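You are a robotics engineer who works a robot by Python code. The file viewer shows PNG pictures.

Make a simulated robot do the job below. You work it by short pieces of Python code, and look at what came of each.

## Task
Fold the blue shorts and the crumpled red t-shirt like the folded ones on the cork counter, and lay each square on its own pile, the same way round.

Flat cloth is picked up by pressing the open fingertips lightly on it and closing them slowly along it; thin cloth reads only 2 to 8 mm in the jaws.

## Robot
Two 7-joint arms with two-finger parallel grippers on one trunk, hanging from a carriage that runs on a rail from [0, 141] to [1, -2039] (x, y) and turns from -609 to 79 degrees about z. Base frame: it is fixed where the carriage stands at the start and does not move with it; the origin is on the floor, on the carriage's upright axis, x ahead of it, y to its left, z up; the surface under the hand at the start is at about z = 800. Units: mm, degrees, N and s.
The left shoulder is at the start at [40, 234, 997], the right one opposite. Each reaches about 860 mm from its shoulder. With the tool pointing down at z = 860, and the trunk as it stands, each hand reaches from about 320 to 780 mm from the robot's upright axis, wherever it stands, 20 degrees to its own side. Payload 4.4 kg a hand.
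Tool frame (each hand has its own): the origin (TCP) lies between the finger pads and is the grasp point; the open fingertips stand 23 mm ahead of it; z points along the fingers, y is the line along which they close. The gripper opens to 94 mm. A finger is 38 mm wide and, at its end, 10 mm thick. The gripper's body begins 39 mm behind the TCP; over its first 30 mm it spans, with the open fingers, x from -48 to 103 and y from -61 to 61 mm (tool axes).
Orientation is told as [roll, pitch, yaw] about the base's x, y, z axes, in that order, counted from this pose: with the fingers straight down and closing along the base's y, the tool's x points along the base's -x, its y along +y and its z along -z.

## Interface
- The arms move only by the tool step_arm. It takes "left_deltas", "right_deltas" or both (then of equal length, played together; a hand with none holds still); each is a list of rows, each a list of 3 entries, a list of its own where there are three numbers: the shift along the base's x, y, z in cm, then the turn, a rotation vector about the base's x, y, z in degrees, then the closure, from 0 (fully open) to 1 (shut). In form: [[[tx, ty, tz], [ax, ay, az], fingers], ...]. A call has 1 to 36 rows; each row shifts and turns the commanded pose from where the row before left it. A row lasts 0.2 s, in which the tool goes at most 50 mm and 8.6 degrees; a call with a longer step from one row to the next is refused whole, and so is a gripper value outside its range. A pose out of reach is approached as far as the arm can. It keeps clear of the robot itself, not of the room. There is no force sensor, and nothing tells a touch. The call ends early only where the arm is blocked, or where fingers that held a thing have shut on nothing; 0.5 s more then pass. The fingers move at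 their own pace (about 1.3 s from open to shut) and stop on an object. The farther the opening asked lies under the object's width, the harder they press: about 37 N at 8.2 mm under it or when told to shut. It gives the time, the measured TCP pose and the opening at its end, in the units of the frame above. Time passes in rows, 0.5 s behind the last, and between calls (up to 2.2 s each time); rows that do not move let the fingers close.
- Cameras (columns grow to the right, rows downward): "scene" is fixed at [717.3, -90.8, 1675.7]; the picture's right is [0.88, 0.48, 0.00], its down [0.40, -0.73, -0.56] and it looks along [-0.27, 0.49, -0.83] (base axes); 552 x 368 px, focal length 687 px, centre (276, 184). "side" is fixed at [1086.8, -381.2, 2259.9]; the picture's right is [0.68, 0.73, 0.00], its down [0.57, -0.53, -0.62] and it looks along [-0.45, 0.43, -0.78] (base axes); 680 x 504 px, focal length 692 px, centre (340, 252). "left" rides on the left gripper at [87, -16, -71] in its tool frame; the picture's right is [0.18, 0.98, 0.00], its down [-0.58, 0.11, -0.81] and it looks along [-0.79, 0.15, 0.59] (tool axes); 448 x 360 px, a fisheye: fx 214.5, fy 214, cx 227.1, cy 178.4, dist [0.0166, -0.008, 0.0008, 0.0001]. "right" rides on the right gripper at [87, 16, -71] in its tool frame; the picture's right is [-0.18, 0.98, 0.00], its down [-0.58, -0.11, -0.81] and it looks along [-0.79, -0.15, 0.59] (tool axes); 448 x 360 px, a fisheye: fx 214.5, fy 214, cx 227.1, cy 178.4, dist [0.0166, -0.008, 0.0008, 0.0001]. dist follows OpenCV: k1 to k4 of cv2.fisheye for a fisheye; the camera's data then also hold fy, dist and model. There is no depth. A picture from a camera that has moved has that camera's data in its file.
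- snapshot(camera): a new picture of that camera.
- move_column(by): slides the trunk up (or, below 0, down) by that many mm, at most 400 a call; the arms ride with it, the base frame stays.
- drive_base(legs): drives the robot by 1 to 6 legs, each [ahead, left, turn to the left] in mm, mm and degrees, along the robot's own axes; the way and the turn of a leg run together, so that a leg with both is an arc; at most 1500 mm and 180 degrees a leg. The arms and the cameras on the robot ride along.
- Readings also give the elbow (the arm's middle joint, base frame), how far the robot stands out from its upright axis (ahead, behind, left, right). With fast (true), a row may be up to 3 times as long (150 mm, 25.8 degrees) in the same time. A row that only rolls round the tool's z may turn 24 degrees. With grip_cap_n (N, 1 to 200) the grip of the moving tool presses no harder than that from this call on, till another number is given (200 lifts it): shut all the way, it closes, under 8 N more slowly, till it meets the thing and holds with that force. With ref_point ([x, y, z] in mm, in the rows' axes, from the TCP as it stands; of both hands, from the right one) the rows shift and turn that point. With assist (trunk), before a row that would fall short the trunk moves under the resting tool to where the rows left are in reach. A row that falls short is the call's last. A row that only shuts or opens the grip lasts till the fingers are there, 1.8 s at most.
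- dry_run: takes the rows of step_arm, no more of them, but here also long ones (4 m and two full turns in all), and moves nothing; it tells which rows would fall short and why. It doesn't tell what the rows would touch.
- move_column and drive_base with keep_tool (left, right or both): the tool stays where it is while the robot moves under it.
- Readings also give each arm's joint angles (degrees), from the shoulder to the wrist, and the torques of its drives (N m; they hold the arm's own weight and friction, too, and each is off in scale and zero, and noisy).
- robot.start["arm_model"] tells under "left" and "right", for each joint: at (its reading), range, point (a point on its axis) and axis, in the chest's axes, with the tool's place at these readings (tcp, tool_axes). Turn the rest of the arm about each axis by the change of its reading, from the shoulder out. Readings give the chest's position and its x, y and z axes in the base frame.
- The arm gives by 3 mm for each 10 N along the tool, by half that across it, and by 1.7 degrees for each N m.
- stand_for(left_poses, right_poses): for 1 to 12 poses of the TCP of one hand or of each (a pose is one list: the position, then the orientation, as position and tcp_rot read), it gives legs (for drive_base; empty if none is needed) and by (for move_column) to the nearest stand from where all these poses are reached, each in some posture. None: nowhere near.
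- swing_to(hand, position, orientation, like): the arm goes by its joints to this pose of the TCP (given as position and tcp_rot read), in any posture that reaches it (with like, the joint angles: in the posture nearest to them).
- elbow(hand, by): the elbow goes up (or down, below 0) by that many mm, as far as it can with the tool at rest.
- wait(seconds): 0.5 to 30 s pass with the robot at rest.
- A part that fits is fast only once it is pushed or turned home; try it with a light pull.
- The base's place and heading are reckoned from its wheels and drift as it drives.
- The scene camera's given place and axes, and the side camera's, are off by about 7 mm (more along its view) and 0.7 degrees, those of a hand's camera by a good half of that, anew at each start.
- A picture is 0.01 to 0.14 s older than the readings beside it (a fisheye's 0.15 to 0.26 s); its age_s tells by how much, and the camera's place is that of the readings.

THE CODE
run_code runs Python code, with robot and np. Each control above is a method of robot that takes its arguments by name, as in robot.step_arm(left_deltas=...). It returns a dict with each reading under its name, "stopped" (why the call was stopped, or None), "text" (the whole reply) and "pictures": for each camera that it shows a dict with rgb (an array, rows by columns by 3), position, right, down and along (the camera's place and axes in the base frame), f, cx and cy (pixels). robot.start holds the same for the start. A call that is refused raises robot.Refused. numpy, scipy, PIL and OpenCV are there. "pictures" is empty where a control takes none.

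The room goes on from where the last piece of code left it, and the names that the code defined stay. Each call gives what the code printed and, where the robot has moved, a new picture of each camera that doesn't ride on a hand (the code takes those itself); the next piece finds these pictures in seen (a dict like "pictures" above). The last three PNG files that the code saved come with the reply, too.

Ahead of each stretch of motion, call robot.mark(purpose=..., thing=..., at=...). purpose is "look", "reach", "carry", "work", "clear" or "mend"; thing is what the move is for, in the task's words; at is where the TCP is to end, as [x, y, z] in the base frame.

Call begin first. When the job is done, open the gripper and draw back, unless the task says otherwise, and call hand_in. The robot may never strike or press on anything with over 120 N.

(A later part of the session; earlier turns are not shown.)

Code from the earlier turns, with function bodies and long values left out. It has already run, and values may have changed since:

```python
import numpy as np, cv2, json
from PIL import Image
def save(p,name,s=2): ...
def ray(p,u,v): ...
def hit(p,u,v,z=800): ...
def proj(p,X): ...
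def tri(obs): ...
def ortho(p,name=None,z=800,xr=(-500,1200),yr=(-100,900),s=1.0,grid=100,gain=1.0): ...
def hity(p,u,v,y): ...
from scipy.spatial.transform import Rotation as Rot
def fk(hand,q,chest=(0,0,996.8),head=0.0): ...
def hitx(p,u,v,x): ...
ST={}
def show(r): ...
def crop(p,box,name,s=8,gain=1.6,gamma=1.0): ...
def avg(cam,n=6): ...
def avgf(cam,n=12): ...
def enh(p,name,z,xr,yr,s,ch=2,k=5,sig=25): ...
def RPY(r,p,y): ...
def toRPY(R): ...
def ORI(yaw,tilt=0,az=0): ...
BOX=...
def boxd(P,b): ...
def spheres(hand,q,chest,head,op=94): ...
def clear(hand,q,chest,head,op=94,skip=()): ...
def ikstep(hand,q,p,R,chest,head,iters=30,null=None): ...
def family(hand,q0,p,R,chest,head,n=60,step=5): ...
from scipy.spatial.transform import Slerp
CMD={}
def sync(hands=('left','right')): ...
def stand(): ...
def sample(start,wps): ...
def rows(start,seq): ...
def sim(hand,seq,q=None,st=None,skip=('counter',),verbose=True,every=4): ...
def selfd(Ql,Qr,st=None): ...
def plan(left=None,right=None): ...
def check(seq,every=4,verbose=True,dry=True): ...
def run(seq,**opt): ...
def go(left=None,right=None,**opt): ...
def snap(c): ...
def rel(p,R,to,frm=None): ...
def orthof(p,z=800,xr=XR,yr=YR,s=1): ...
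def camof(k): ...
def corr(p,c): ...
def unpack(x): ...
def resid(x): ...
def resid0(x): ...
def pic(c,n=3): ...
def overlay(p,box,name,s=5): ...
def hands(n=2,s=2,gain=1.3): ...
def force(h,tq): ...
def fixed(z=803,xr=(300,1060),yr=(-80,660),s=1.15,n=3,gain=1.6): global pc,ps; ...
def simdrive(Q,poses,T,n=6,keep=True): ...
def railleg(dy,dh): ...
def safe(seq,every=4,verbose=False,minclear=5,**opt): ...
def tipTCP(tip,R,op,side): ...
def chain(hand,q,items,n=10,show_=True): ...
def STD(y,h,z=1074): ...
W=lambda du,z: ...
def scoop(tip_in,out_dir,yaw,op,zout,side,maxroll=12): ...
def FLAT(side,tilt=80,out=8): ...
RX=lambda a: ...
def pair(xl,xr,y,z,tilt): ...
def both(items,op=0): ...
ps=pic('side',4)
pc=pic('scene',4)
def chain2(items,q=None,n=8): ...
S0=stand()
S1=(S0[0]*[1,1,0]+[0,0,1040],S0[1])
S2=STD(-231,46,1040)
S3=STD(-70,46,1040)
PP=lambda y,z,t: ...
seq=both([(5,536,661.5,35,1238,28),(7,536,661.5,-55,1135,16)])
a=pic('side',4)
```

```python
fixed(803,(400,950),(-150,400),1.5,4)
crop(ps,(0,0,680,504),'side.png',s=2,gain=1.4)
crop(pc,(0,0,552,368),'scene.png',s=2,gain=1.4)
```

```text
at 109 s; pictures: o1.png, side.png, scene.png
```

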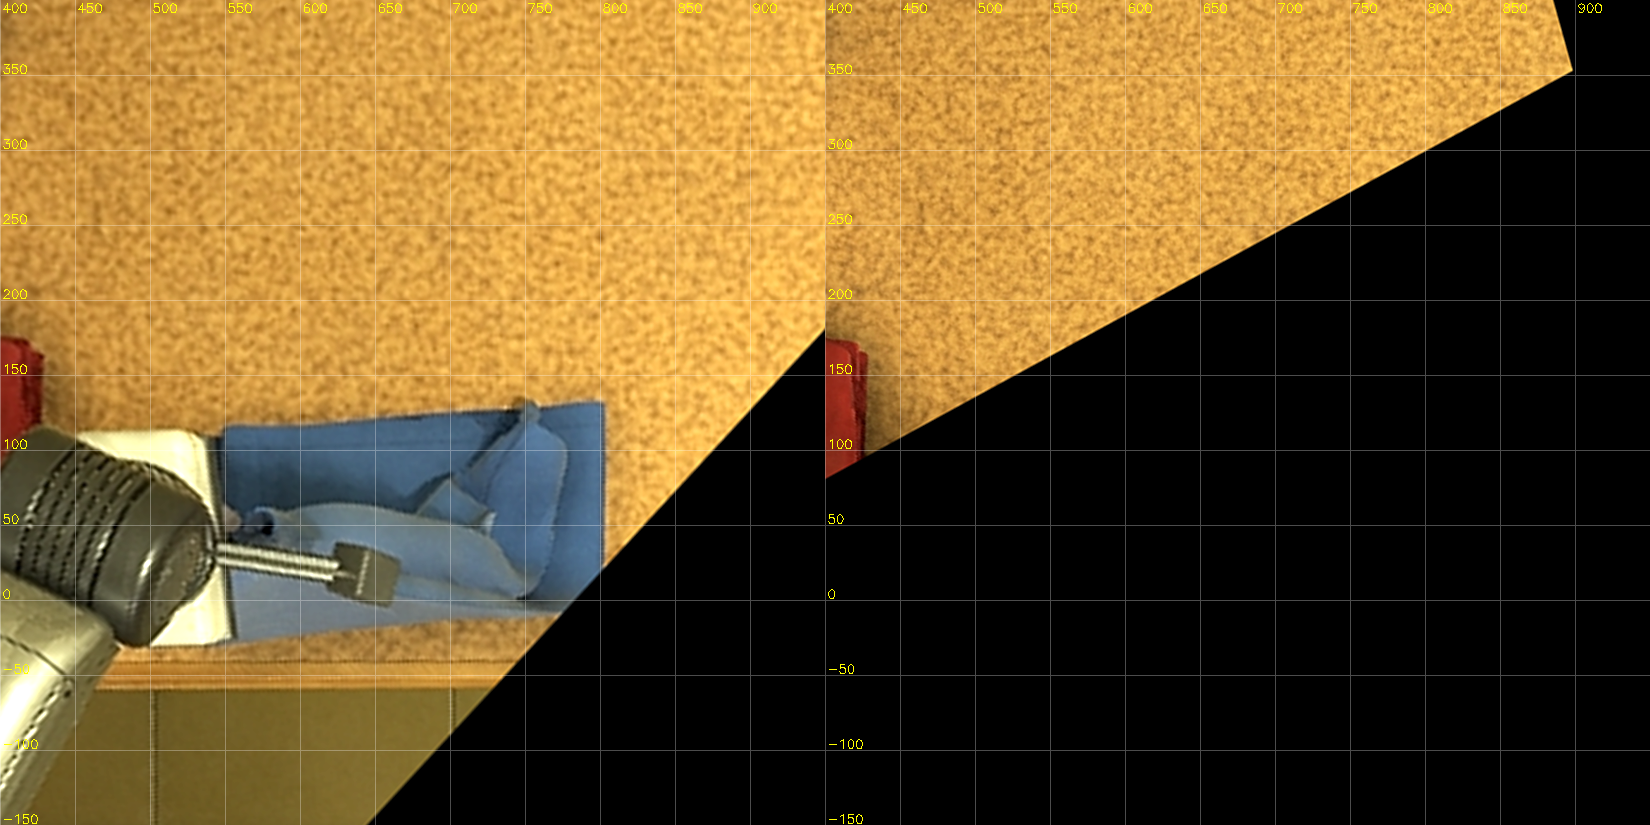

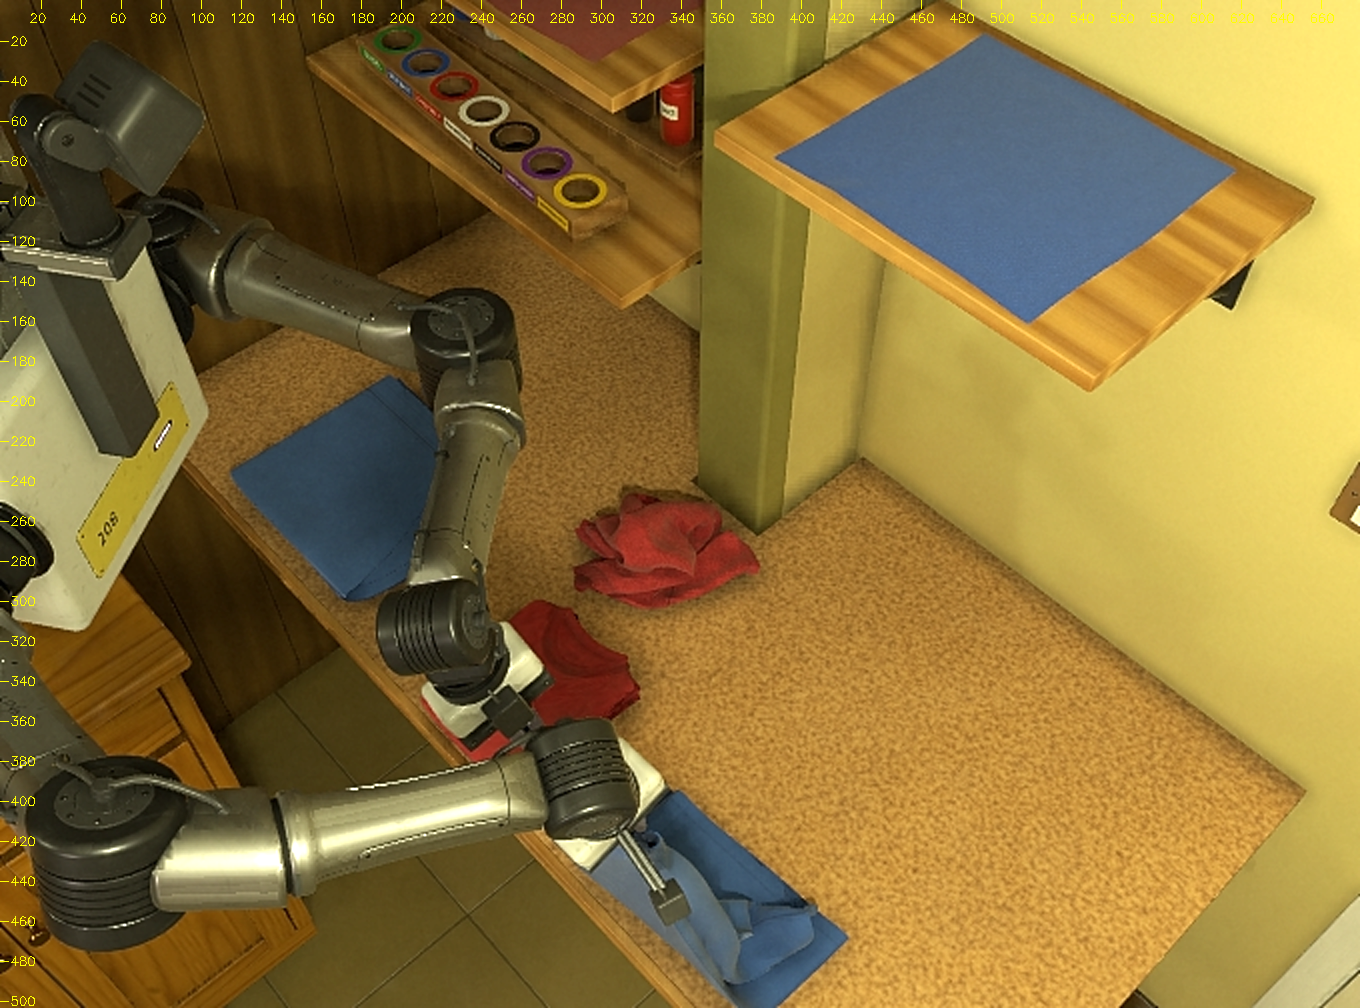

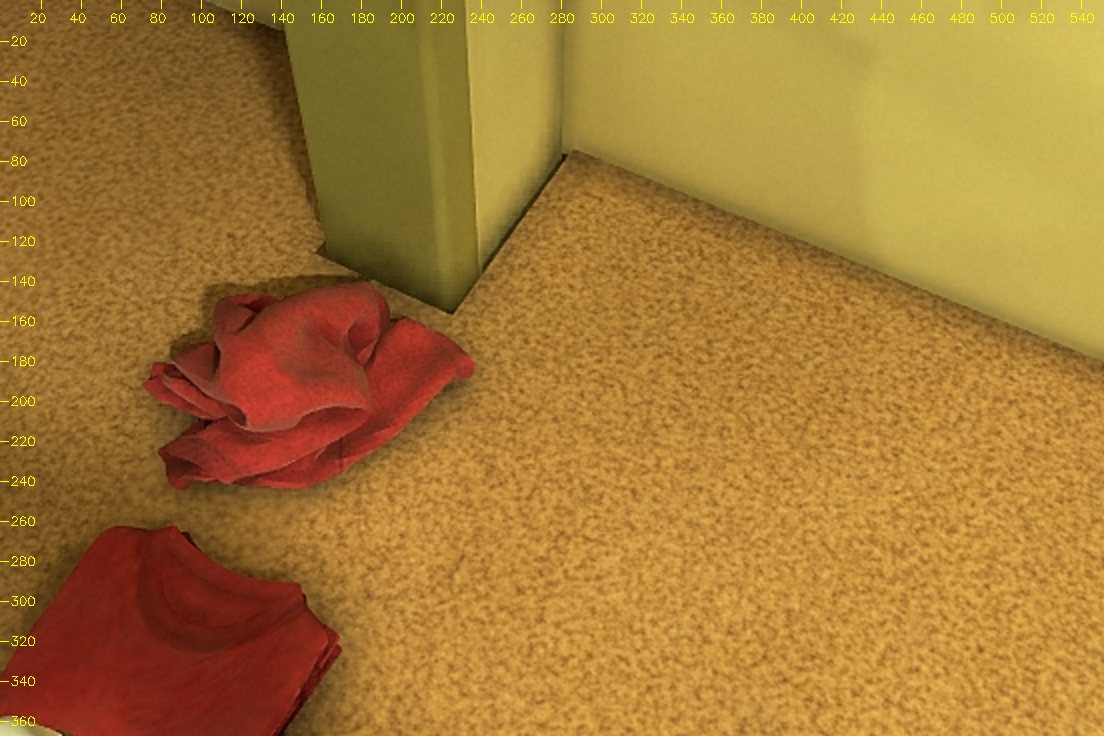

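```python
pl,pr=pic('left',4),pic('right',4)
a=np.hstack([crop(p,(0,0,448,360),None,s=2,gain=1.3,gamma=.8) for p in(pl,pr)]);Image.fromarray(a).save('hands.png')
crop(ps,(260,370,440,504),'c.png',s=7,gain=1.5)
ortho(pr,'o2.png',803,(500,900),(-150,200),2.5,50,1.4);
```

```text
at 109 s; pictures: hands.png, c.png, o2.png
```

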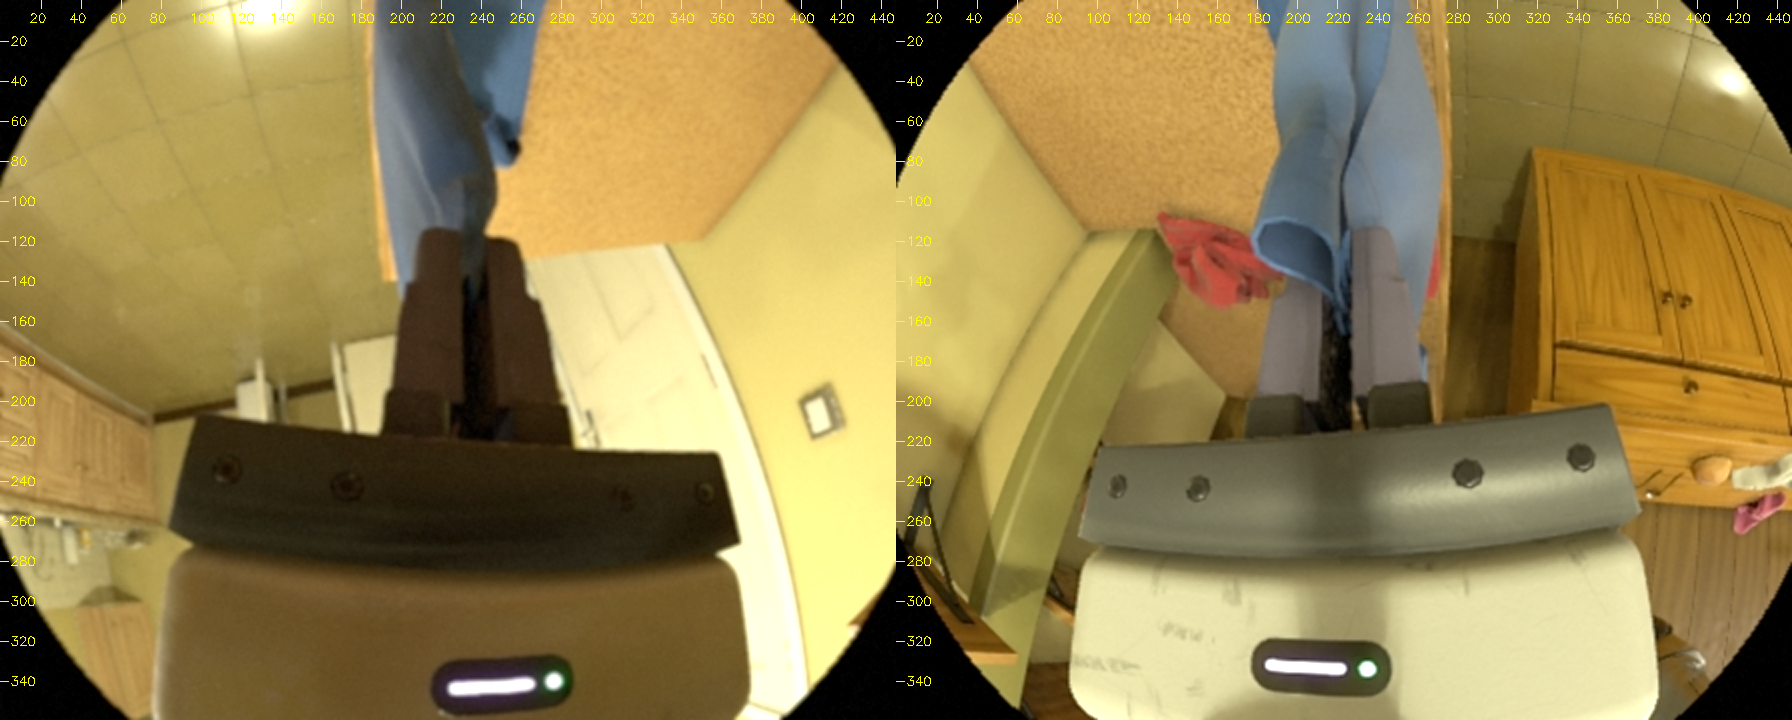

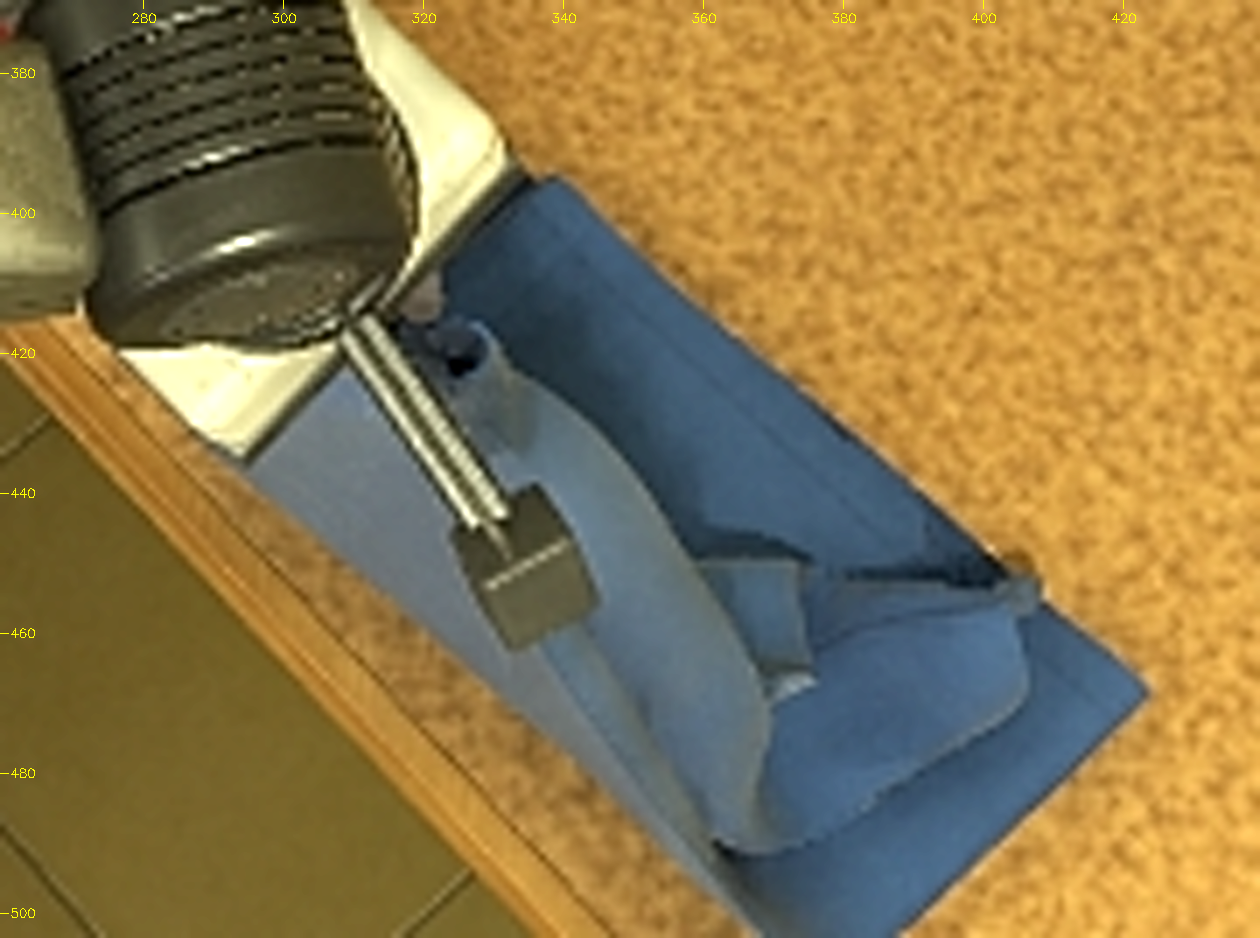

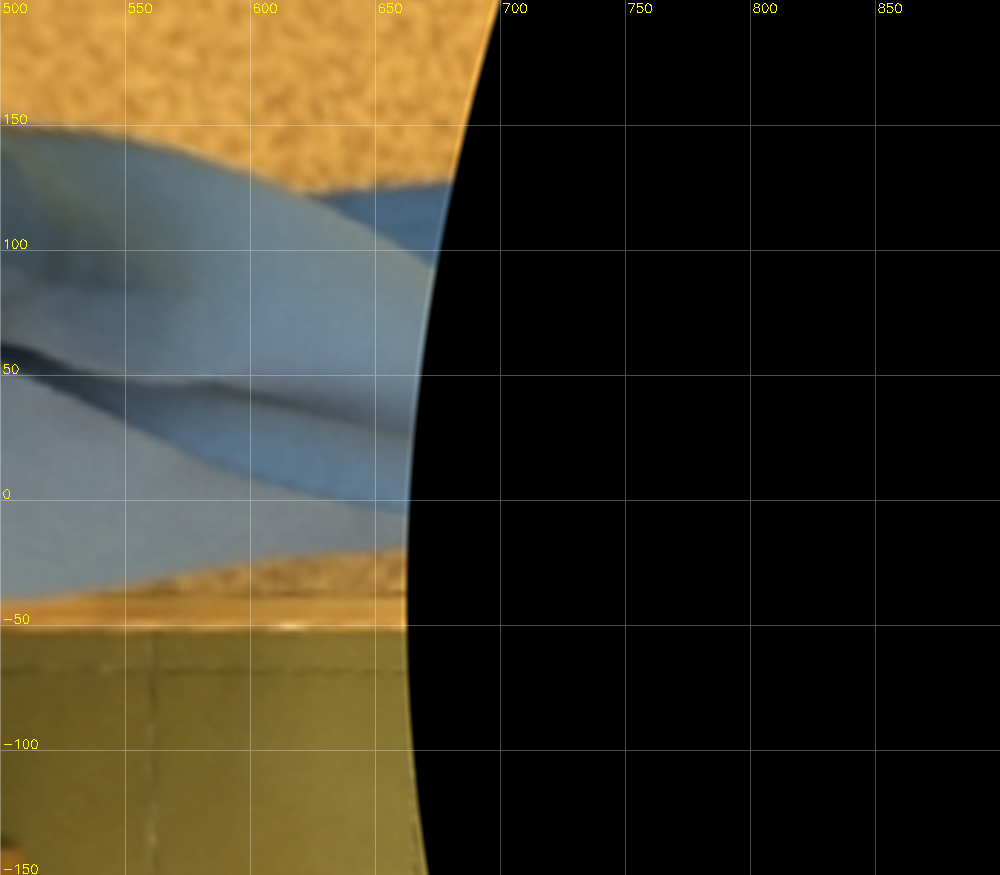

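```python
import time
print(stand(),ST['robot x, y, heading'])
def it(xl,y,z,t,st): return (*pair(xl,xl+125.5,y,z,t),st)
s0=stand()
for hz in (1150,1200):
  s1=STD(-80,46,1282);s2=STD(-80,46,hz)
  print('====',hz)
  chain2([it(536,-55,1135,16,s0),it(500,0,1280,35,s0),it(500,0,1280,35,STD(-231,46,hz)),it(500,151,1280,35,s2),it(490,395,1270,55,s2),it(490,200,1065,50,s2),it(490,40,900,45,s2),it(490,-57,815,40,s2)])
```

```text
(array([ 6.0000e-01, -2.3110e+02,  1.2817e+03]), np.float64(35.20465173884479)) [-1.0, -233.2, 34.9]
==== 1150
left
  start [ 92. -10. -88.  72.  71. -94.  39.] 0 0
   [ 495.  -13. 1298.] [ 108.   -6.  -87.   78.   73. -110.   33.] el [ 227.  126. 1395.] err 0 (125, 'shelfU', 'elbow')
   [ 495.  -13. 1298.] [ 124.  -22.  -84.   49.   82. -106.   12.] el [ 174.   39. 1339.] err 6 (134, 'shelfU', 'elbow')
   [ 495.  138. 1298.] [ 123.  -22.  -84.   49.   81. -107.   12.] el [ 175.  191. 1337.] err 6 (84, 'shelfL', 'elbow')
   [ 485.  377. 1283.] [119.  -5. -99.  57.  64. -93.  -2.] el [ 131.  305. 1323.] err 0 (-34, 'shelfL', 'elbow')
   [ 485.  183. 1080.] [ 106.  -17. -102.   76.   64. -102.   32.] el [ 193.  259. 1238.] err 0 (-37, 'shelfL', 'elbow')
   [485.  24. 916.] [  67.  -22.  -91.   72.   26. -114.   32.] el [ 196.  213. 1018.] err 79 (23, 'shelfL', 'elbow')
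   [485. -71. 832.] [  49.  -22.  -92.   68.   12. -111.   32.] el [157. 172. 929.] err 153 (-45, 'redpile', 'body')
right
  start [ 110.   37. -120.   76.  -57.   65.   62.] 0 0
   [ 628.  -13. 1299.] [ 117.   38. -111.   79.  -51.   60.   65.] el [ 520. -407. 1414.] err 0 (159, 'scenecam', 'wrist')
   [ 628.  -13. 1299.] [ 132.   48. -111.   77.  -50.   75.   71.] el [ 529. -392. 1324.] err 0 (159, 'scenecam', 'wrist')
   [ 628.  138. 1299.] [ 132.   48. -111.   77.  -50.   75.   71.] el [ 529. -241. 1324.] err 0 (160, 'scenecam', 'wrist')
   [ 618.  376. 1283.] [ 114.   20. -101.   44.  -45.   55.   60.] el [ 499.  -40. 1289.] err 0 (77, 'shelfR', 'body')
   [ 618.  182. 1080.] [ 111.   56. -115.   96.  -58.   35.   67.] el [ 563. -257. 1223.] err 0 (104, 'shelfR', 'body')
   [618.  24. 916.] [ 100.   76. -122.  106.  -61.   29.   50.] el [ 536. -376. 1154.] err 0 (186, 'redpile', 'bodyb')
   [618. -72. 833.] [  91.   83. -125.  104.  -56.   28.   33.] el [ 510. -420. 1134.] err 0 (164, 'redpile', 'bodyb')
arm-arm (47, 0, 'bodyb', 'bodyb')
arm-arm (47, 0, 'bodyb', 'bodyb')
arm-arm (49, 0, 'bodyb', 'bodyb')
arm-arm (49, 0, 'bodyb', 'bodyb')
arm-arm (47, 0, 'bodyb', 'bodyb')
arm-arm (47, 0, 'bodyb', 'bodyb')
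arm-arm (90, 0, 'bodyb', 'bodyb')
arm-arm (133, 0, 'wrist', 'bodyb')
==== 1200
left
  start [ 92. -10. -88.  72.  71. -94.  39.] 0 0
   [ 495.  -13. 1298.] [ 108.   -6.  -87.   78.   73. -110.   33.] el [ 227.  126. 1395.] err 0 (125, 'shelfU', 'elbow')
   [ 495.  -13. 1298.] [ 116.  -21.  -82.   57.   75. -107.   18.] el [ 186.   63. 1354.] err 0 (132, 'shelfU', 'elbow')
   [ 495.  138. 1298.] [ 116.  -21.  -82.   57.   75. -107.   18.] el [ 186.  214. 1354.] err 0 (57, 'shelfU', 'elbow')
   [ 485.  377. 1283.] [113.  -3. -97.  63.  59. -94.   3.] el [ 133.  326. 1343.] err 0 (-28, 'shelfL', 'elbow')
   [ 485.  183. 1080.] [  98.  -17. -102.   76.   57. -103.   33.] el [ 199.  266. 1243.] err 0 (-46, 'shelfL', 'elbow')
   [485.  24. 916.] [  61.  -22.  -93.   69.   21. -111.   32.] el [ 185.  202. 1037.] err 79 (20, 'shelfL', 'elbow')
   [485. -71. 832.] [  42.  -22.  -91.   63.    4. -106.   30.] el [137. 151. 950.] err 152 (-47, 'redpile', 'body')
right
  start [ 110.   37. -120.   76.  -57.   65.   62.] 0 0
   [ 628.  -13. 1299.] [ 117.   38. -111.   79.  -51.   60.   65.] el [ 520. -407. 1414.] err 0 (159, 'scenecam', 'wrist')
   [ 628.  -13. 1299.] [ 129.   51. -113.   83.  -52.   69.   71.] el [ 537. -404. 1354.] err 0 (159, 'scenecam', 'wrist')
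   [ 628.  138. 1299.] [ 129.   51. -113.   83.  -52.   69.   71.] el [ 537. -253. 1354.] err 0 (161, 'scenecam', 'wrist')
   [ 618.  376. 1283.] [ 110.   23. -102.   52.  -47.   49.   61.] el [ 516.  -55. 1318.] err 0 (77, 'shelfR', 'body')
   [ 618.  182. 1080.] [ 106.   56. -116.   96.  -59.   30.   65.] el [ 567. -253. 1252.] err 0 (104, 'shelfR', 'body')
   [618.  24. 916.] [  90.   73. -119.  103.  -58.   24.   43.] el [ 541. -362. 1186.] err 0 (186, 'redpile', 'bodyb')
   [618. -72. 833.] [  77.   79. -118.   99.  -48.   23.   23.] el [ 521. -400. 1165.] err 0 (164, 'redpile', 'bodyb')
arm-arm (47, 0, 'bodyb', 'bodyb')
arm-arm (47, 0, 'bodyb', 'bodyb')
arm-arm (47, 0, 'bodyb', 'bodyb')
arm-arm (47, 0, 'bodyb', 'bodyb')
arm-arm (47, 0, 'bodyb', 'bodyb')
arm-arm (47, 0, 'bodyb', 'bodyb')
arm-arm (92, 0, 'bodyb', 'bodyb')
arm-arm (141, 0, 'wrist', 'bodyb')
at 109 s; pictures: none, as the robot has not moved
```

```python
def trial(items,q0=None,n=6,hs=('left','right')):
    res={}
    for i,h in enumerate(('left','right')):
        if h not in hs: continue
        q=np.array(q0[h] if q0 else ST[h+'_joint angles'],float);prev=items[0];we=0;wc=(999,);mj=999
        for t_ in items[1:]:
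            sl=Slerp([0,1],Rot.from_matrix([prev[i][1],t_[i][1]]))
            for t in np.linspace(0,1,n+1)[1:]:
                st=(prev[2][0]*(1-t)+t_[2][0]*t,prev[2][1]*(1-t)+t_[2][1]*t)
                q,e,er=ikstep(h,q,np.array(prev[i][0])*(1-t)+np.array(t_[i][0])*t,sl(t).as_matrix(),*st);we=max(we,e,er);wc=min(wc,clear(h,q,*st,30,('counter',))[0])
            prev=t_
        res[h]=(round(we),wc,q.round())
    return res
t0=time.time()
for hd in (30,35,42):
  for yb in (-170,-130,-90):
    for tilt in (60,72):
        s1=STD(-231,hd,1282);s2=STD(yb,hd,1282)
        r=trial([it(536,-55,1135,16,s0),it(520,60,1275,45,s1),it(520,60+yb+231,1275,45,s2),it(510,390,1268,tilt,s2),it(510,290,1165,tilt,s2)],n=4)
        print(hd,yb,tilt,r['left'],r['right'][:2])
print(time.time()-t0)
```

```text
30 -170 60 (0, (-33, 'shelfU', 'elbow'), array([ 101.,   15., -110.,   85.,   47., -100.,   27.])) (60, (104, 'shelfR', 'body'))
30 -170 72 (0, (-32, 'shelfU', 'elbow'), array([ 101.,   12., -116.,   85.,   40., -104.,   29.])) (49, (116, 'shelfR', 'body'))
30 -130 60 (0, (-39, 'shelfU', 'elbow'), array([ 101.,   12., -109.,   87.,   49., -103.,   30.])) (35, (94, 'shelfR', 'body'))
30 -130 72 (0, (-41, 'shelfU', 'elbow'), array([ 101.,    8., -116.,   86.,   43., -108.,   31.])) (24, (107, 'shelfR', 'body'))
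30 -90 60 (0, (-41, 'shelfU', 'elbow'), array([ 101.,    8., -109.,   87.,   51., -106.,   33.])) (12, (87, 'shelfR', 'body'))
30 -90 72 (0, (-43, 'shelfU', 'elbow'), array([ 101.,    4., -115.,   86.,   45., -111.,   33.])) (0, (101, 'shelfR', 'body'))
35 -170 60 (0, (-24, 'shelfU', 'elbow'), array([ 100.,    9., -110.,   80.,   47.,  -97.,   25.])) (43, (97, 'shelfR', 'body'))
35 -170 72 (0, (-22, 'shelfU', 'elbow'), array([ 101.,    5., -116.,   80.,   41., -101.,   27.])) (31, (110, 'shelfR', 'body'))
35 -130 60 (0, (-35, 'shelfU', 'elbow'), array([ 100.,    5., -109.,   81.,   49., -100.,   28.])) (40, (89, 'shelfR', 'body'))
35 -130 72 (0, (-37, 'shelfU', 'elbow'), array([ 101.,    2., -116.,   81.,   43., -104.,   29.])) (6, (103, 'shelfR', 'body'))
35 -90 60 (0, (-39, 'shelfU', 'elbow'), array([ 101.,    1., -109.,   82.,   51., -104.,   30.])) (0, (85, 'shelfR', 'body'))
35 -90 72 (0, (-42, 'shelfU', 'elbow'), array([ 101.,   -2., -115.,   81.,   45., -108.,   31.])) (0, (101, 'shelfR', 'body'))
42 -170 60 (0, (-1, 'shelfU', 'elbow'), array([ 100.,   -1., -109.,   72.,   48.,  -93.,   21.])) (43, (89, 'shelfR', 'body'))
42 -170 72 (0, (6, 'shelfU', 'elbow'), array([ 100.,   -4., -116.,   72.,   41.,  -96.,   24.])) (7, (103, 'shelfR', 'body'))
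42 -130 60 (0, (-23, 'shelfU', 'elbow'), array([ 100.,   -4., -109.,   73.,   49.,  -96.,   24.])) (0, (85, 'shelfR', 'body'))
42 -130 72 (0, (-19, 'shelfU', 'elbow'), array([ 100.,   -7., -115.,   73.,   43., -100.,   26.])) (0, (101, 'shelfR', 'body'))
42 -90 60 (0, (-34, 'shelfU', 'elbow'), array([ 100.,   -8., -109.,   74.,   51.,  -99.,   27.])) (0, (85, 'shelfR', 'body'))
42 -90 72 (0, (-34, 'shelfU', 'elbow'), array([ 101.,  -11., -115.,   74.,   45., -103.,   28.])) (0, (101, 'shelfR', 'body'))
0.9443528652191162
at 109 s; pictures: none, as the robot has not moved
```

```python
out=[]
for hd in (42,46,50,54):
  for yb in (-231,-200,-170):
    for xl in (490,510,530):
      for cz in (1200,1282):
        tilt=70
        s1=STD(-231,hd,cz);s2=STD(yb,hd,cz)
        r=trial([it(536,-55,1135,16,s0),it(510,30,1275,40,s0),it(xl,130,1275,60,s1),it(xl,130+yb+231,1275,60,s2),it(xl,385,1262,tilt,s2),it(xl,290,1165,tilt,s2),it(xl,150,1020,55,s2)],n=4)
        out.append((min(r['left'][1][0],r['right'][1][0])-2*max(r['left'][0],r['right'][0]),hd,yb,xl,cz,r['left'],r['right'][:2]))
for o in sorted(out,key=lambda o:-o[0])[:12]: print(o)
```

```text
(93, 54, -231, 490, 1282, (0, (93, 'shelfU', 'fore'), array([  85.,  -21., -114.,   60.,   43.,  -87.,   28.])), (0, (105, 'shelfR', 'body')))
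(92, 54, -231, 510, 1282, (6, (104, 'shelfR', 'body'), array([ 70., -22., -90.,  52.,  15., -91.,  11.])), (2, (105, 'shelfR', 'body')))
(81, 54, -231, 510, 1200, (12, (105, 'shelfR', 'body'), array([ 83., -21., -94.,  58.,  31., -95.,  14.])), (11, (109, 'shelfR', 'body')))
(81, 54, -200, 490, 1200, (0, (81, 'shelfL', 'elbow'), array([  93.,  -22., -108.,   67.,   49.,  -94.,   26.])), (0, (105, 'shelfR', 'body')))
(76, 54, -200, 510, 1200, (12, (100, 'shelfL', 'elbow'), array([  78.,  -22.,  -88.,   59.,   23., -101.,   11.])), (0, (105, 'shelfR', 'body')))
(75, 50, -200, 530, 1282, (9, (93, 'shelfL', 'elbow'), array([ 71., -22., -93.,  50.,  19., -94.,  15.])), (7, (107, 'shelfR', 'body')))
(73, 50, -200, 510, 1282, (0, (73, 'shelfU', 'fore'), array([  84.,  -22., -113.,   58.,   44.,  -89.,   29.])), (0, (105, 'shelfR', 'body')))
(73, 54, -200, 490, 1282, (0, (73, 'shelfU', 'fore'), array([  79.,  -22., -105.,   61.,   33.,  -94.,   24.])), (0, (105, 'shelfR', 'body')))
(71, 50, -200, 510, 1200, (0, (79, 'shelfL', 'elbow'), array([  93.,  -20., -108.,   64.,   49.,  -94.,   26.])), (4, (106, 'shelfR', 'body')))
(70, 50, -200, 530, 1200, (10, (100, 'shelfL', 'elbow'), array([ 80., -22., -89.,  56.,  25., -99.,  12.])), (15, (111, 'shelfR', 'body')))
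(64, 50, -231, 490, 1282, (0, (76, 'shelfU', 'fore'), array([  86.,  -16., -114.,   65.,   43.,  -89.,   30.])), (6, (106, 'shelfR', 'body')))
(61, 50, -231, 510, 1282, (0, (93, 'shelfU', 'fore'), array([  85.,  -20., -114.,   58.,   44.,  -87.,   27.])), (16, (109, 'shelfR', 'body')))
at 109 s; pictures: none, as the robot has not moved
```

```python
s1=STD(-231,54,1282);s3=STD(-260,38,1080)
chain2([it(536,-55,1135,16,s0),it(510,30,1275,40,s0),it(490,110,1275,58,s0),it(490,110,1275,58,s1),it(490,385,1262,70,s1),it(490,150,1020,55,s1),it(490,150,1020,55,STD(-231,54,1080)),it(490,150,1020,55,s3),it(490,40,900,48,s3),it(490,-57,815,45,s3)])
robot.mark(purpose='mend',thing='blue shorts',at=[553,90,1287])
seq=both([(5,518,0,1225,30),(6,490,110,1275,58)])
r=safe(seq)
```

```text
left
  start [ 92. -10. -88.  72.  71. -94.  39.] 0 0
   [ 505.   16. 1292.] [ 108.   -5.  -91.   76.   70. -109.   30.] el [ 224.  132. 1395.] err 0 (121, 'shelfU', 'elbow')
   [ 485.   91. 1287.] [ 111.    1. -102.   85.   60. -110.   27.] el [ 200.  167. 1409.] err 0 (81, 'shelfU', 'elbow')
   [ 485.   91. 1287.] [ 110.  -21.  -99.   66.   58. -100.   16.] el [ 154.   99. 1396.] err 0 (89, 'shelfU', 'elbow')
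   [ 485.  364. 1270.] [ 102.  -12. -111.   42.   45.  -71.   -1.] el [ 126.  166. 1348.] err 0 (94, 'shelfU', 'fore')
   [ 485.  132. 1033.] [  85.  -21. -114.   60.   43.  -87.   28.] el [ 164.  115. 1240.] err 0 (103, 'shelfL', 'elbow')
   [ 485.  132. 1033.] [ 104.  -18. -100.   67.   54.  -96.   17.] el [ 149.  129. 1158.] err 0 (142, 'shelfL', 'elbow')
   [ 485.  132. 1033.] [ 105.    5. -103.   83.   55. -102.   24.] el [ 174.  175. 1169.] err 0 (100, 'shelfL', 'elbow')
   [485.  24. 915.] [  93.   -5. -104.   83.   54. -103.   38.] el [ 218.  127. 1095.] err 0 (70, 'redpile', 'body')
   [485. -73. 831.] [  84.  -17. -107.   75.   52. -103.   46.] el [ 245.   56. 1034.] err 0 (53, 'redpile', 'cam')
right
  start [ 110.   37. -120.   76.  -57.   65.   62.] 0 0
   [ 638.   15. 1293.] [ 113.   36. -108.   75.  -50.   56.   62.] el [ 525. -388. 1400.] err 0 (170, 'scenecam', 'wrist')
   [ 618.   91. 1287.] [ 105.   32. -101.   76.  -48.   37.   59.] el [ 533. -356. 1364.] err 0 (175, 'scenecam', 'wrist')
   [ 618.   91. 1287.] [ 117.   61. -113.   95.  -59.   34.   72.] el [ 578. -368. 1366.] err 0 (215, 'scenecam', 'wrist')
   [ 618.  364. 1270.] [ 93.  15. -88.  29. -43.  37.  39.] el [ 485.  -78. 1303.] err 0 (105, 'shelfR', 'body')
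   [ 618.  131. 1033.] [  85.   53. -109.   85.  -56.   15.   53.] el [ 586. -298. 1251.] err 0 (139, 'shelfR', 'body')
   [ 618.  131. 1033.] [ 112.   55. -115.   90.  -59.   30.   70.] el [ 581. -322. 1157.] err 0 (184, 'cab', 'sh')
   [ 618.  131. 1033.] [ 101.   25. -103.   65.  -49.   37.   57.] el [ 530. -310. 1139.] err 0 (174, 'cab', 'sh')
   [618.  23. 915.] [  97.   39. -112.   84.  -55.   30.   58.] el [ 550. -401. 1108.] err 0 (174, 'cab', 'sh')
   [618. -73. 831.] [  92.   51. -115.   92.  -58.   26.   52.] el [ 548. -474. 1075.] err 0 (164, 'redpile', 'bodyb')
arm-arm (47, 0, 'bodyb', 'bodyb')
arm-arm (47, 0, 'bodyb', 'bodyb')
arm-arm (47, 0, 'bodyb', 'bodyb')
arm-arm (47, 0, 'bodyb', 'bodyb')
arm-arm (47, 0, 'bodyb', 'bodyb')
arm-arm (47, 0, 'bodyb', 'bodyb')
arm-arm (47, 0, 'bodyb', 'bodyb')
arm-arm (47, 0, 'bodyb', 'bodyb')
arm-arm (47, 0, 'bodyb', 'bodyb')
arm-arm (47, 0, 'bodyb', 'bodyb')
Traceback (most recent call last):
  File "code66", line 4, in <module>
    seq=both([(5,518,0,1225,30),(6,490,110,1275,58)])
  File "code56", line 11, in both
    a,b=pair(*it[1:6]);o=it[6] if len(it)>6 else op;L.append((it[0],a[0],a[1],o));R_.append((it[0],b[0],b[1],o))
        ~~~~^^^^^^^^^^
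TypeError: pair() missing 1 required positional argument: 'tilt'
at 109 s; pictures: none, as the robot has not moved
```

```python
def W(items,op=0): return both([(i[0],i[1],i[1]+125.5,*i[2:]) for i in items],op)
robot.mark(purpose='mend',thing='blue shorts',at=[553,90,1287])
r=safe(W([(5,518,0,1225,30),(6,490,110,1275,58)]))
if r:
    r=show(robot.drive_base(legs=[[0,0,19]],keep_tool='both'));print(r['text'][:300]);sync()
    ps=pic('side',4);crop(ps,(200,230,460,504),'c.png',s=4,gain=1.5);hands(3)
```

```text
left worst ((81, 'shelfU', 'elbow'), 10)
right worst ((198, 'scenecam', 'wrist'), 6)
arm-arm (47, 0, 'bodyb', 'bodyb')
every row is in reach
t 111.9 stopped None
left [ 484.4   90.8 1287.8] [ 58.2  -2.2 -13.8] open 4.9 q [ 118.   -1. -110.   85.   70. -102.   31.] elbow [193.0, 148.0, 1448.0]
right [ 618.3   90.3 1288.3] [ -58.2   -2.4 -174.4] open 5.3 q [ 105.   32. -100.   75.  -49.   38.   59.] elbow [533.0, -357.0, 1362.0]
base [-1.0, -233.2, 34.9] chest [0.5, -231.2, 1282.2]
left off cmd [-0.4 -0.3  0.7] torq [19.58, 4.13, 6.16, -4.1, -0.97, -0.45, 0.01]
right off cmd [ 0.4 -0.3  1.2] torq [23.49, -1.07, 8.98, -2.57, 0.58, -0.97, 0.03]
t 115.4 stopped None
left [ 483.9   91.4 1287.5] [ 58.4  -2.2 -13.5] open 4.9 q [ 116.  -23. -106.   66.   67.  -94.   19.] elbow [150.0, 82.0, 1422.0]
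right [ 617.9   91.1 1288.5] [ -58.2   -2.5 -174.2] open 5.3 q [ 117.   62. -112.   95.  -60.   34.   72.] elbow [580.0, -367.0, 1363.0]
base [1.5, -230.2, 54.3] chest [0.1, -231.4, 1281.3]
time_s: 115.4
left_position: [483.9, 91.4, 1287.5]
left_tcp_rot: [58.4, -2.2, -13.5]
left_opening: 4.9
left_joint angles: [116.5, -22.9, -105.9, 65.7, 67.2, -94.0, 19.2]
left_joint torques: [18.45, 7.77, 5.67, -4.32, -1.11, -0.37, 0.06]
left_elbow: [150.0, 82.0, 1422.0]
right_position: [617.9, 91.1,
at 118 s; pictures: scene, side, c.png, hands.png
```

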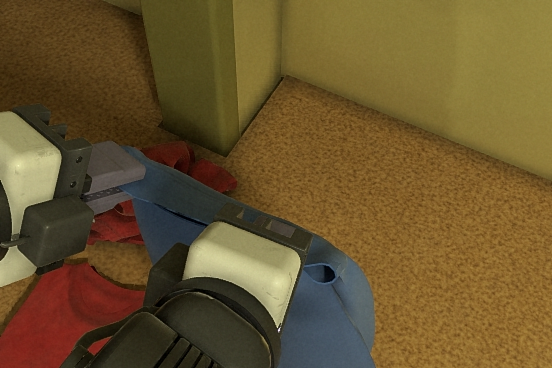

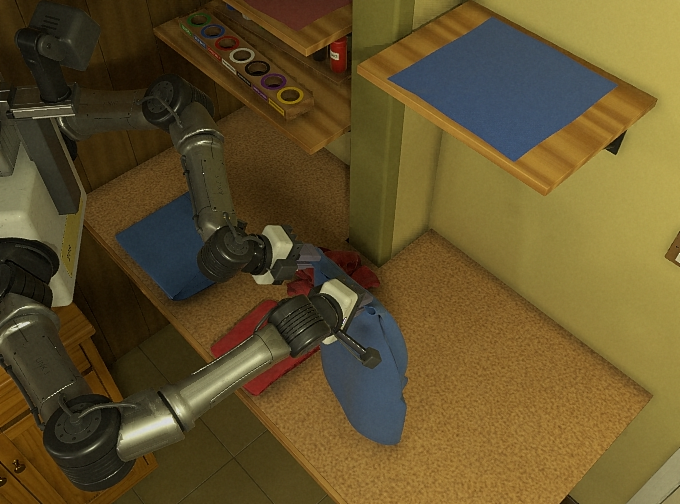

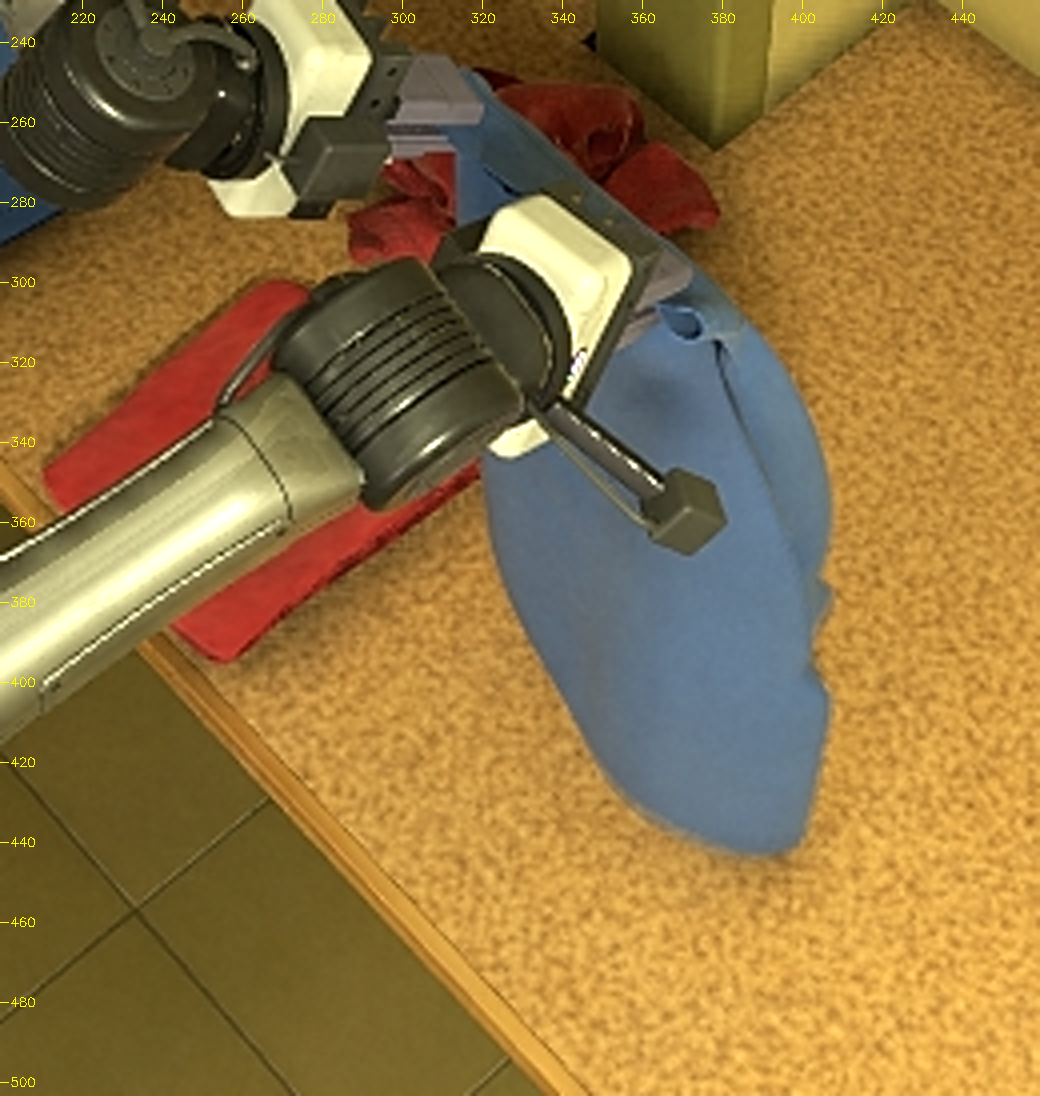

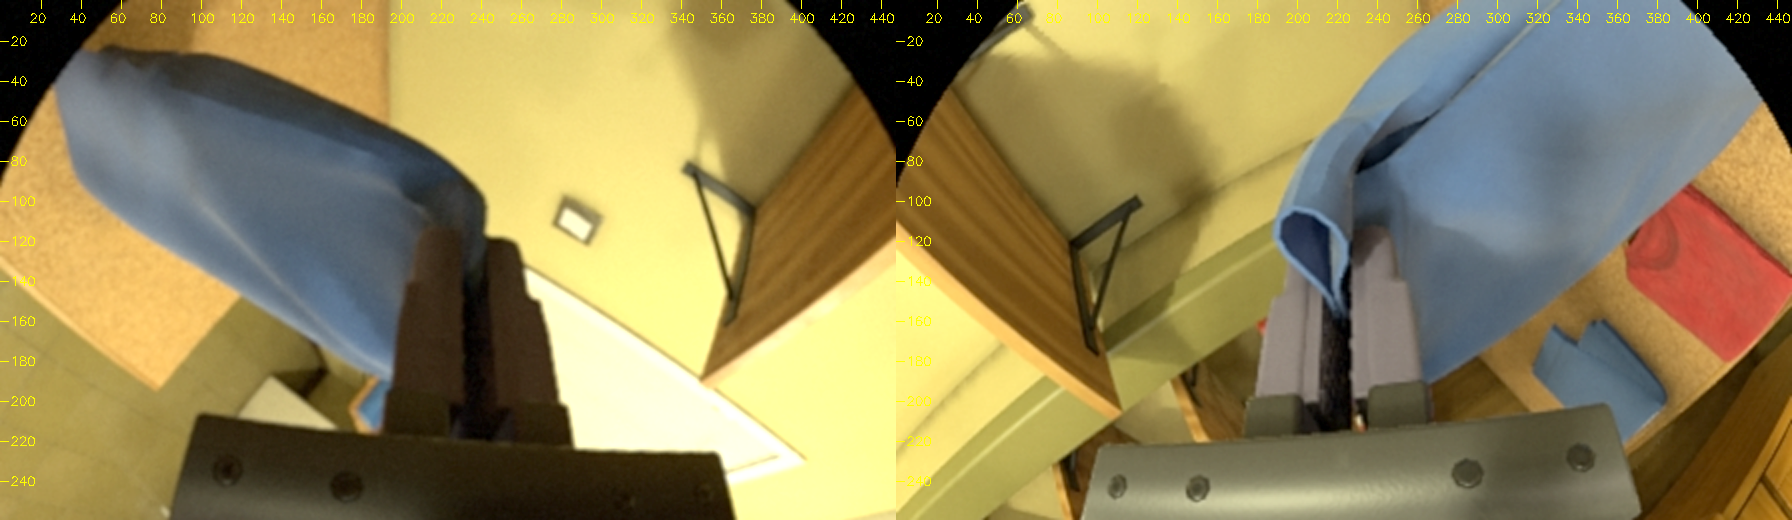

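```python
s1=stand();s3=STD(-260,38,1080)
chain2([it(490,110,1275,58,s1),it(490,385,1275,70,s1),it(490,350,1225,68,s1),it(490,135,1020,55,s1),it(490,135,1020,55,STD(-231,54,1080)),it(490,135,1020,55,s3),it(490,30,900,48,s3),it(490,-57,815,45,s3)])
robot.mark(purpose='mend',thing='blue shorts',at=[553,117,1033])
seq=W([(11,490,385,1277,70),(3,490,383,1262,70),(4,490,320,1205,66),(9,490,140,1025,55)])
r=safe(seq,verbose=True)
if r: fixed(803,(400,950),(0,550),1.4,3)
```

```text
left
  start [ 115.  -22. -104.   66.   64.  -95.   18.] 0 0
   [ 485.  364. 1283.] [ 105.  -13. -117.   41.   52.  -69.   -0.] el [ 128.  156. 1362.] err 0 (90, 'shelfU', 'fore')
   [ 485.  329. 1234.] [ 104.  -13. -118.   49.   50.  -73.    7.] el [ 128.  160. 1352.] err 0 (92, 'shelfU', 'fore')
   [ 485.  117. 1033.] [  79.  -21. -105.   60.   33.  -92.   23.] el [ 158.  112. 1209.] err 0 (112, 'shelfL', 'elbow')
   [ 485.  117. 1033.] [  97.  -18.  -91.   67.   43. -103.   13.] el [ 154.  131. 1122.] err 0 (150, 'shelfL', 'elbow')
   [ 485.  117. 1033.] [  96.    5.  -91.   84.   44. -110.   19.] el [ 182.  178. 1122.] err 0 (107, 'shelfL', 'elbow')
   [485.  14. 915.] [  85.   -5.  -93.   83.   42. -111.   32.] el [ 217.  127. 1045.] err 0 (72, 'redpile', 'body')
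   [485. -73. 831.] [  76.  -15.  -97.   75.   40. -110.   39.] el [235.  60. 990.] err 0 (55, 'redpile', 'cam')
right
  start [ 117.   62. -112.   95.  -60.   34.   72.] 0 0
   [ 618.  364. 1283.] [ 94.  16. -88.  30. -44.  37.  41.] el [ 486.  -78. 1309.] err 0 (92, 'shelfR', 'body')
   [ 618.  329. 1234.] [ 92.  26. -93.  48. -47.  29.  47.] el [ 528. -130. 1293.] err 0 (99, 'shelfR', 'body')
   [ 618.  116. 1033.] [  86.   55. -110.   87.  -57.   15.   53.] el [ 588. -313. 1254.] err 0 (178, 'shelfR', 'body')
   [ 618.  116. 1033.] [ 113.   57. -116.   92.  -59.   30.   70.] el [ 581. -337. 1156.] err 0 (184, 'cab', 'sh')
   [ 618.  116. 1033.] [ 101.   28. -104.   69.  -49.   36.   58.] el [ 535. -327. 1141.] err 0 (174, 'cab', 'sh')
   [618.  13. 915.] [  98.   41. -112.   85.  -55.   30.   58.] el [ 550. -411. 1109.] err 0 (174, 'cab', 'sh')
   [618. -73. 831.] [  92.   51. -115.   92.  -58.   26.   52.] el [ 548. -474. 1075.] err 0 (165, 'redpile', 'bodyb')
arm-arm (47, 0, 'bodyb', 'bodyb')
arm-arm (47, 0, 'bodyb', 'bodyb')
arm-arm (47, 0, 'bodyb', 'bodyb')
arm-arm (47, 0, 'bodyb', 'bodyb')
arm-arm (47, 0, 'bodyb', 'bodyb')
arm-arm (47, 0, 'bodyb', 'bodyb')
arm-arm (47, 0, 'bodyb', 'bodyb')
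arm-arm (47, 0, 'bodyb', 'bodyb')
  left 3 [ 484.  193. 1287.] [ 114.  -17. -112.   62.   62.  -86.   13.] el [ 133.  121. 1414.] err 0 0 [(117, 'shelfU', 'elbow'), (169, 'shelfL', 'elbow')]
  left 7 [ 485.  322. 1286.] [ 109.  -13. -117.   49.   57.  -73.    3.] el [ 125.  151. 1385.] err 0 0 [(95, 'shelfU', 'fore'), (99, 'shelfR', 'body')]
  left 11 [ 485.  364. 1282.] [ 106.  -14. -119.   41.   54.  -68.    0.] el [ 129.  153. 1366.] err 0 0 [(90, 'shelfU', 'fore'), (92, 'shelfR', 'body')]
  left 15 [ 485.  339. 1246.] [ 105.  -13. -120.   47.   53.  -71.    6.] el [ 128.  157. 1360.] err 0 0 [(102, 'shelfU', 'fore'), (117, 'shelfL', 'elbow')]
  left 19 [ 485.  258. 1175.] [ 103.  -15. -120.   58.   53.  -78.   18.] el [ 138.  148. 1343.] err 0 0 [(121, 'shelfL', 'elbow'), (127, 'shelfU', 'elbow')]
  left 23 [ 485.  163. 1080.] [  95.  -22. -121.   62.   52.  -83.   29.] el [ 163.  118. 1295.] err 0 0 [(150, 'shelfL', 'elbow'), (174, 'wall2', 'sh')]
  left 26 [ 485.  122. 1038.] [  84.  -22. -112.   61.   41.  -89.   27.] el [ 163.  112. 1236.] err 0 0 [(162, 'shelfL', 'elbow'), (174, 'wall2', 'sh')]
left worst ((89, 'shelfR', 'body'), 9)
  right 3 [ 618.  193. 1288.] [ 109.   48. -107.   80.  -55.   29.   67.] el [ 576. -271. 1361.] err 0 0 [(185, 'shelfR', 'body'), (234, 'scenecam', 'fore')]
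  right 7 [ 618.  321. 1287.] [ 98.  26. -96.  49. -48.  33.  52.] el [ 528. -135. 1328.] err 0 0 [(100, 'shelfR', 'body'), (172, 'brk2b', 'body')]
  right 11 [ 618.  363. 1282.] [ 94.  16. -88.  30. -44.  37.  40.] el [ 486.  -78. 1310.] err 0 0 [(93, 'shelfR', 'body'), (144, 'brk2b', 'body')]
  right 15 [ 618.  338. 1246.] [ 93.  23. -92.  44. -46.  31.  46.] el [ 519. -117. 1299.] err 0 0 [(131, 'shelfR', 'body'), (174, 'brk2b', 'body')]
  right 19 [ 618.  258. 1175.] [  93.   38. -101.   68.  -51.   22.   54.] el [ 566. -203. 1290.] err 0 0 [(224, 'shelfR', 'body'), (265, 'brk2b', 'body')]
  right 23 [ 618.  163. 1080.] [  89.   51. -107.   83.  -55.   16.   54.] el [ 585. -282. 1266.] err 0 0 [(280, 'redpile', 'body'), (328, 'scenecam', 'elbow')]
  right 26 [ 618.  121. 1038.] [  87.   55. -110.   87.  -56.   15.   54.] el [ 588. -308. 1258.] err 0 0 [(252, 'redpile', 'body'), (345, 'scenecam', 'elbow')]
right worst ((89, 'shelfR', 'body'), 9)
arm-arm (47, 9, 'bodyb', 'bodyb')
every row is in reach
t 124.2 stopped None
left [ 484.8  121.6 1037.5] [ 55.6  -3.  -13.8] open 4.9 q [  85.  -22. -112.   61.   42.  -88.   27.] elbow [164.0, 111.0, 1239.0]
right [ 617.7  120.2 1037.8] [ -55.1   -2.5 -174.6] open 5.3 q [  86.   55. -109.   87.  -58.   15.   55.] elbow [588.1, -310.0, 1256.0]
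base [1.5, -230.2, 54.3] chest [0.1, -231.4, 1282.1]
left off cmd [-0.  -0.2 -0.5] torq [19.86, -0.62, 6.35, -1.16, -0.91, -0.3, 0.06]
right off cmd [-0.2 -1.1 -0.3] torq [18.38, 0.38, 8.59, -0.89, 0.14, -0.77, 0.02]
at 125 s; pictures: scene, side, o1.png
```

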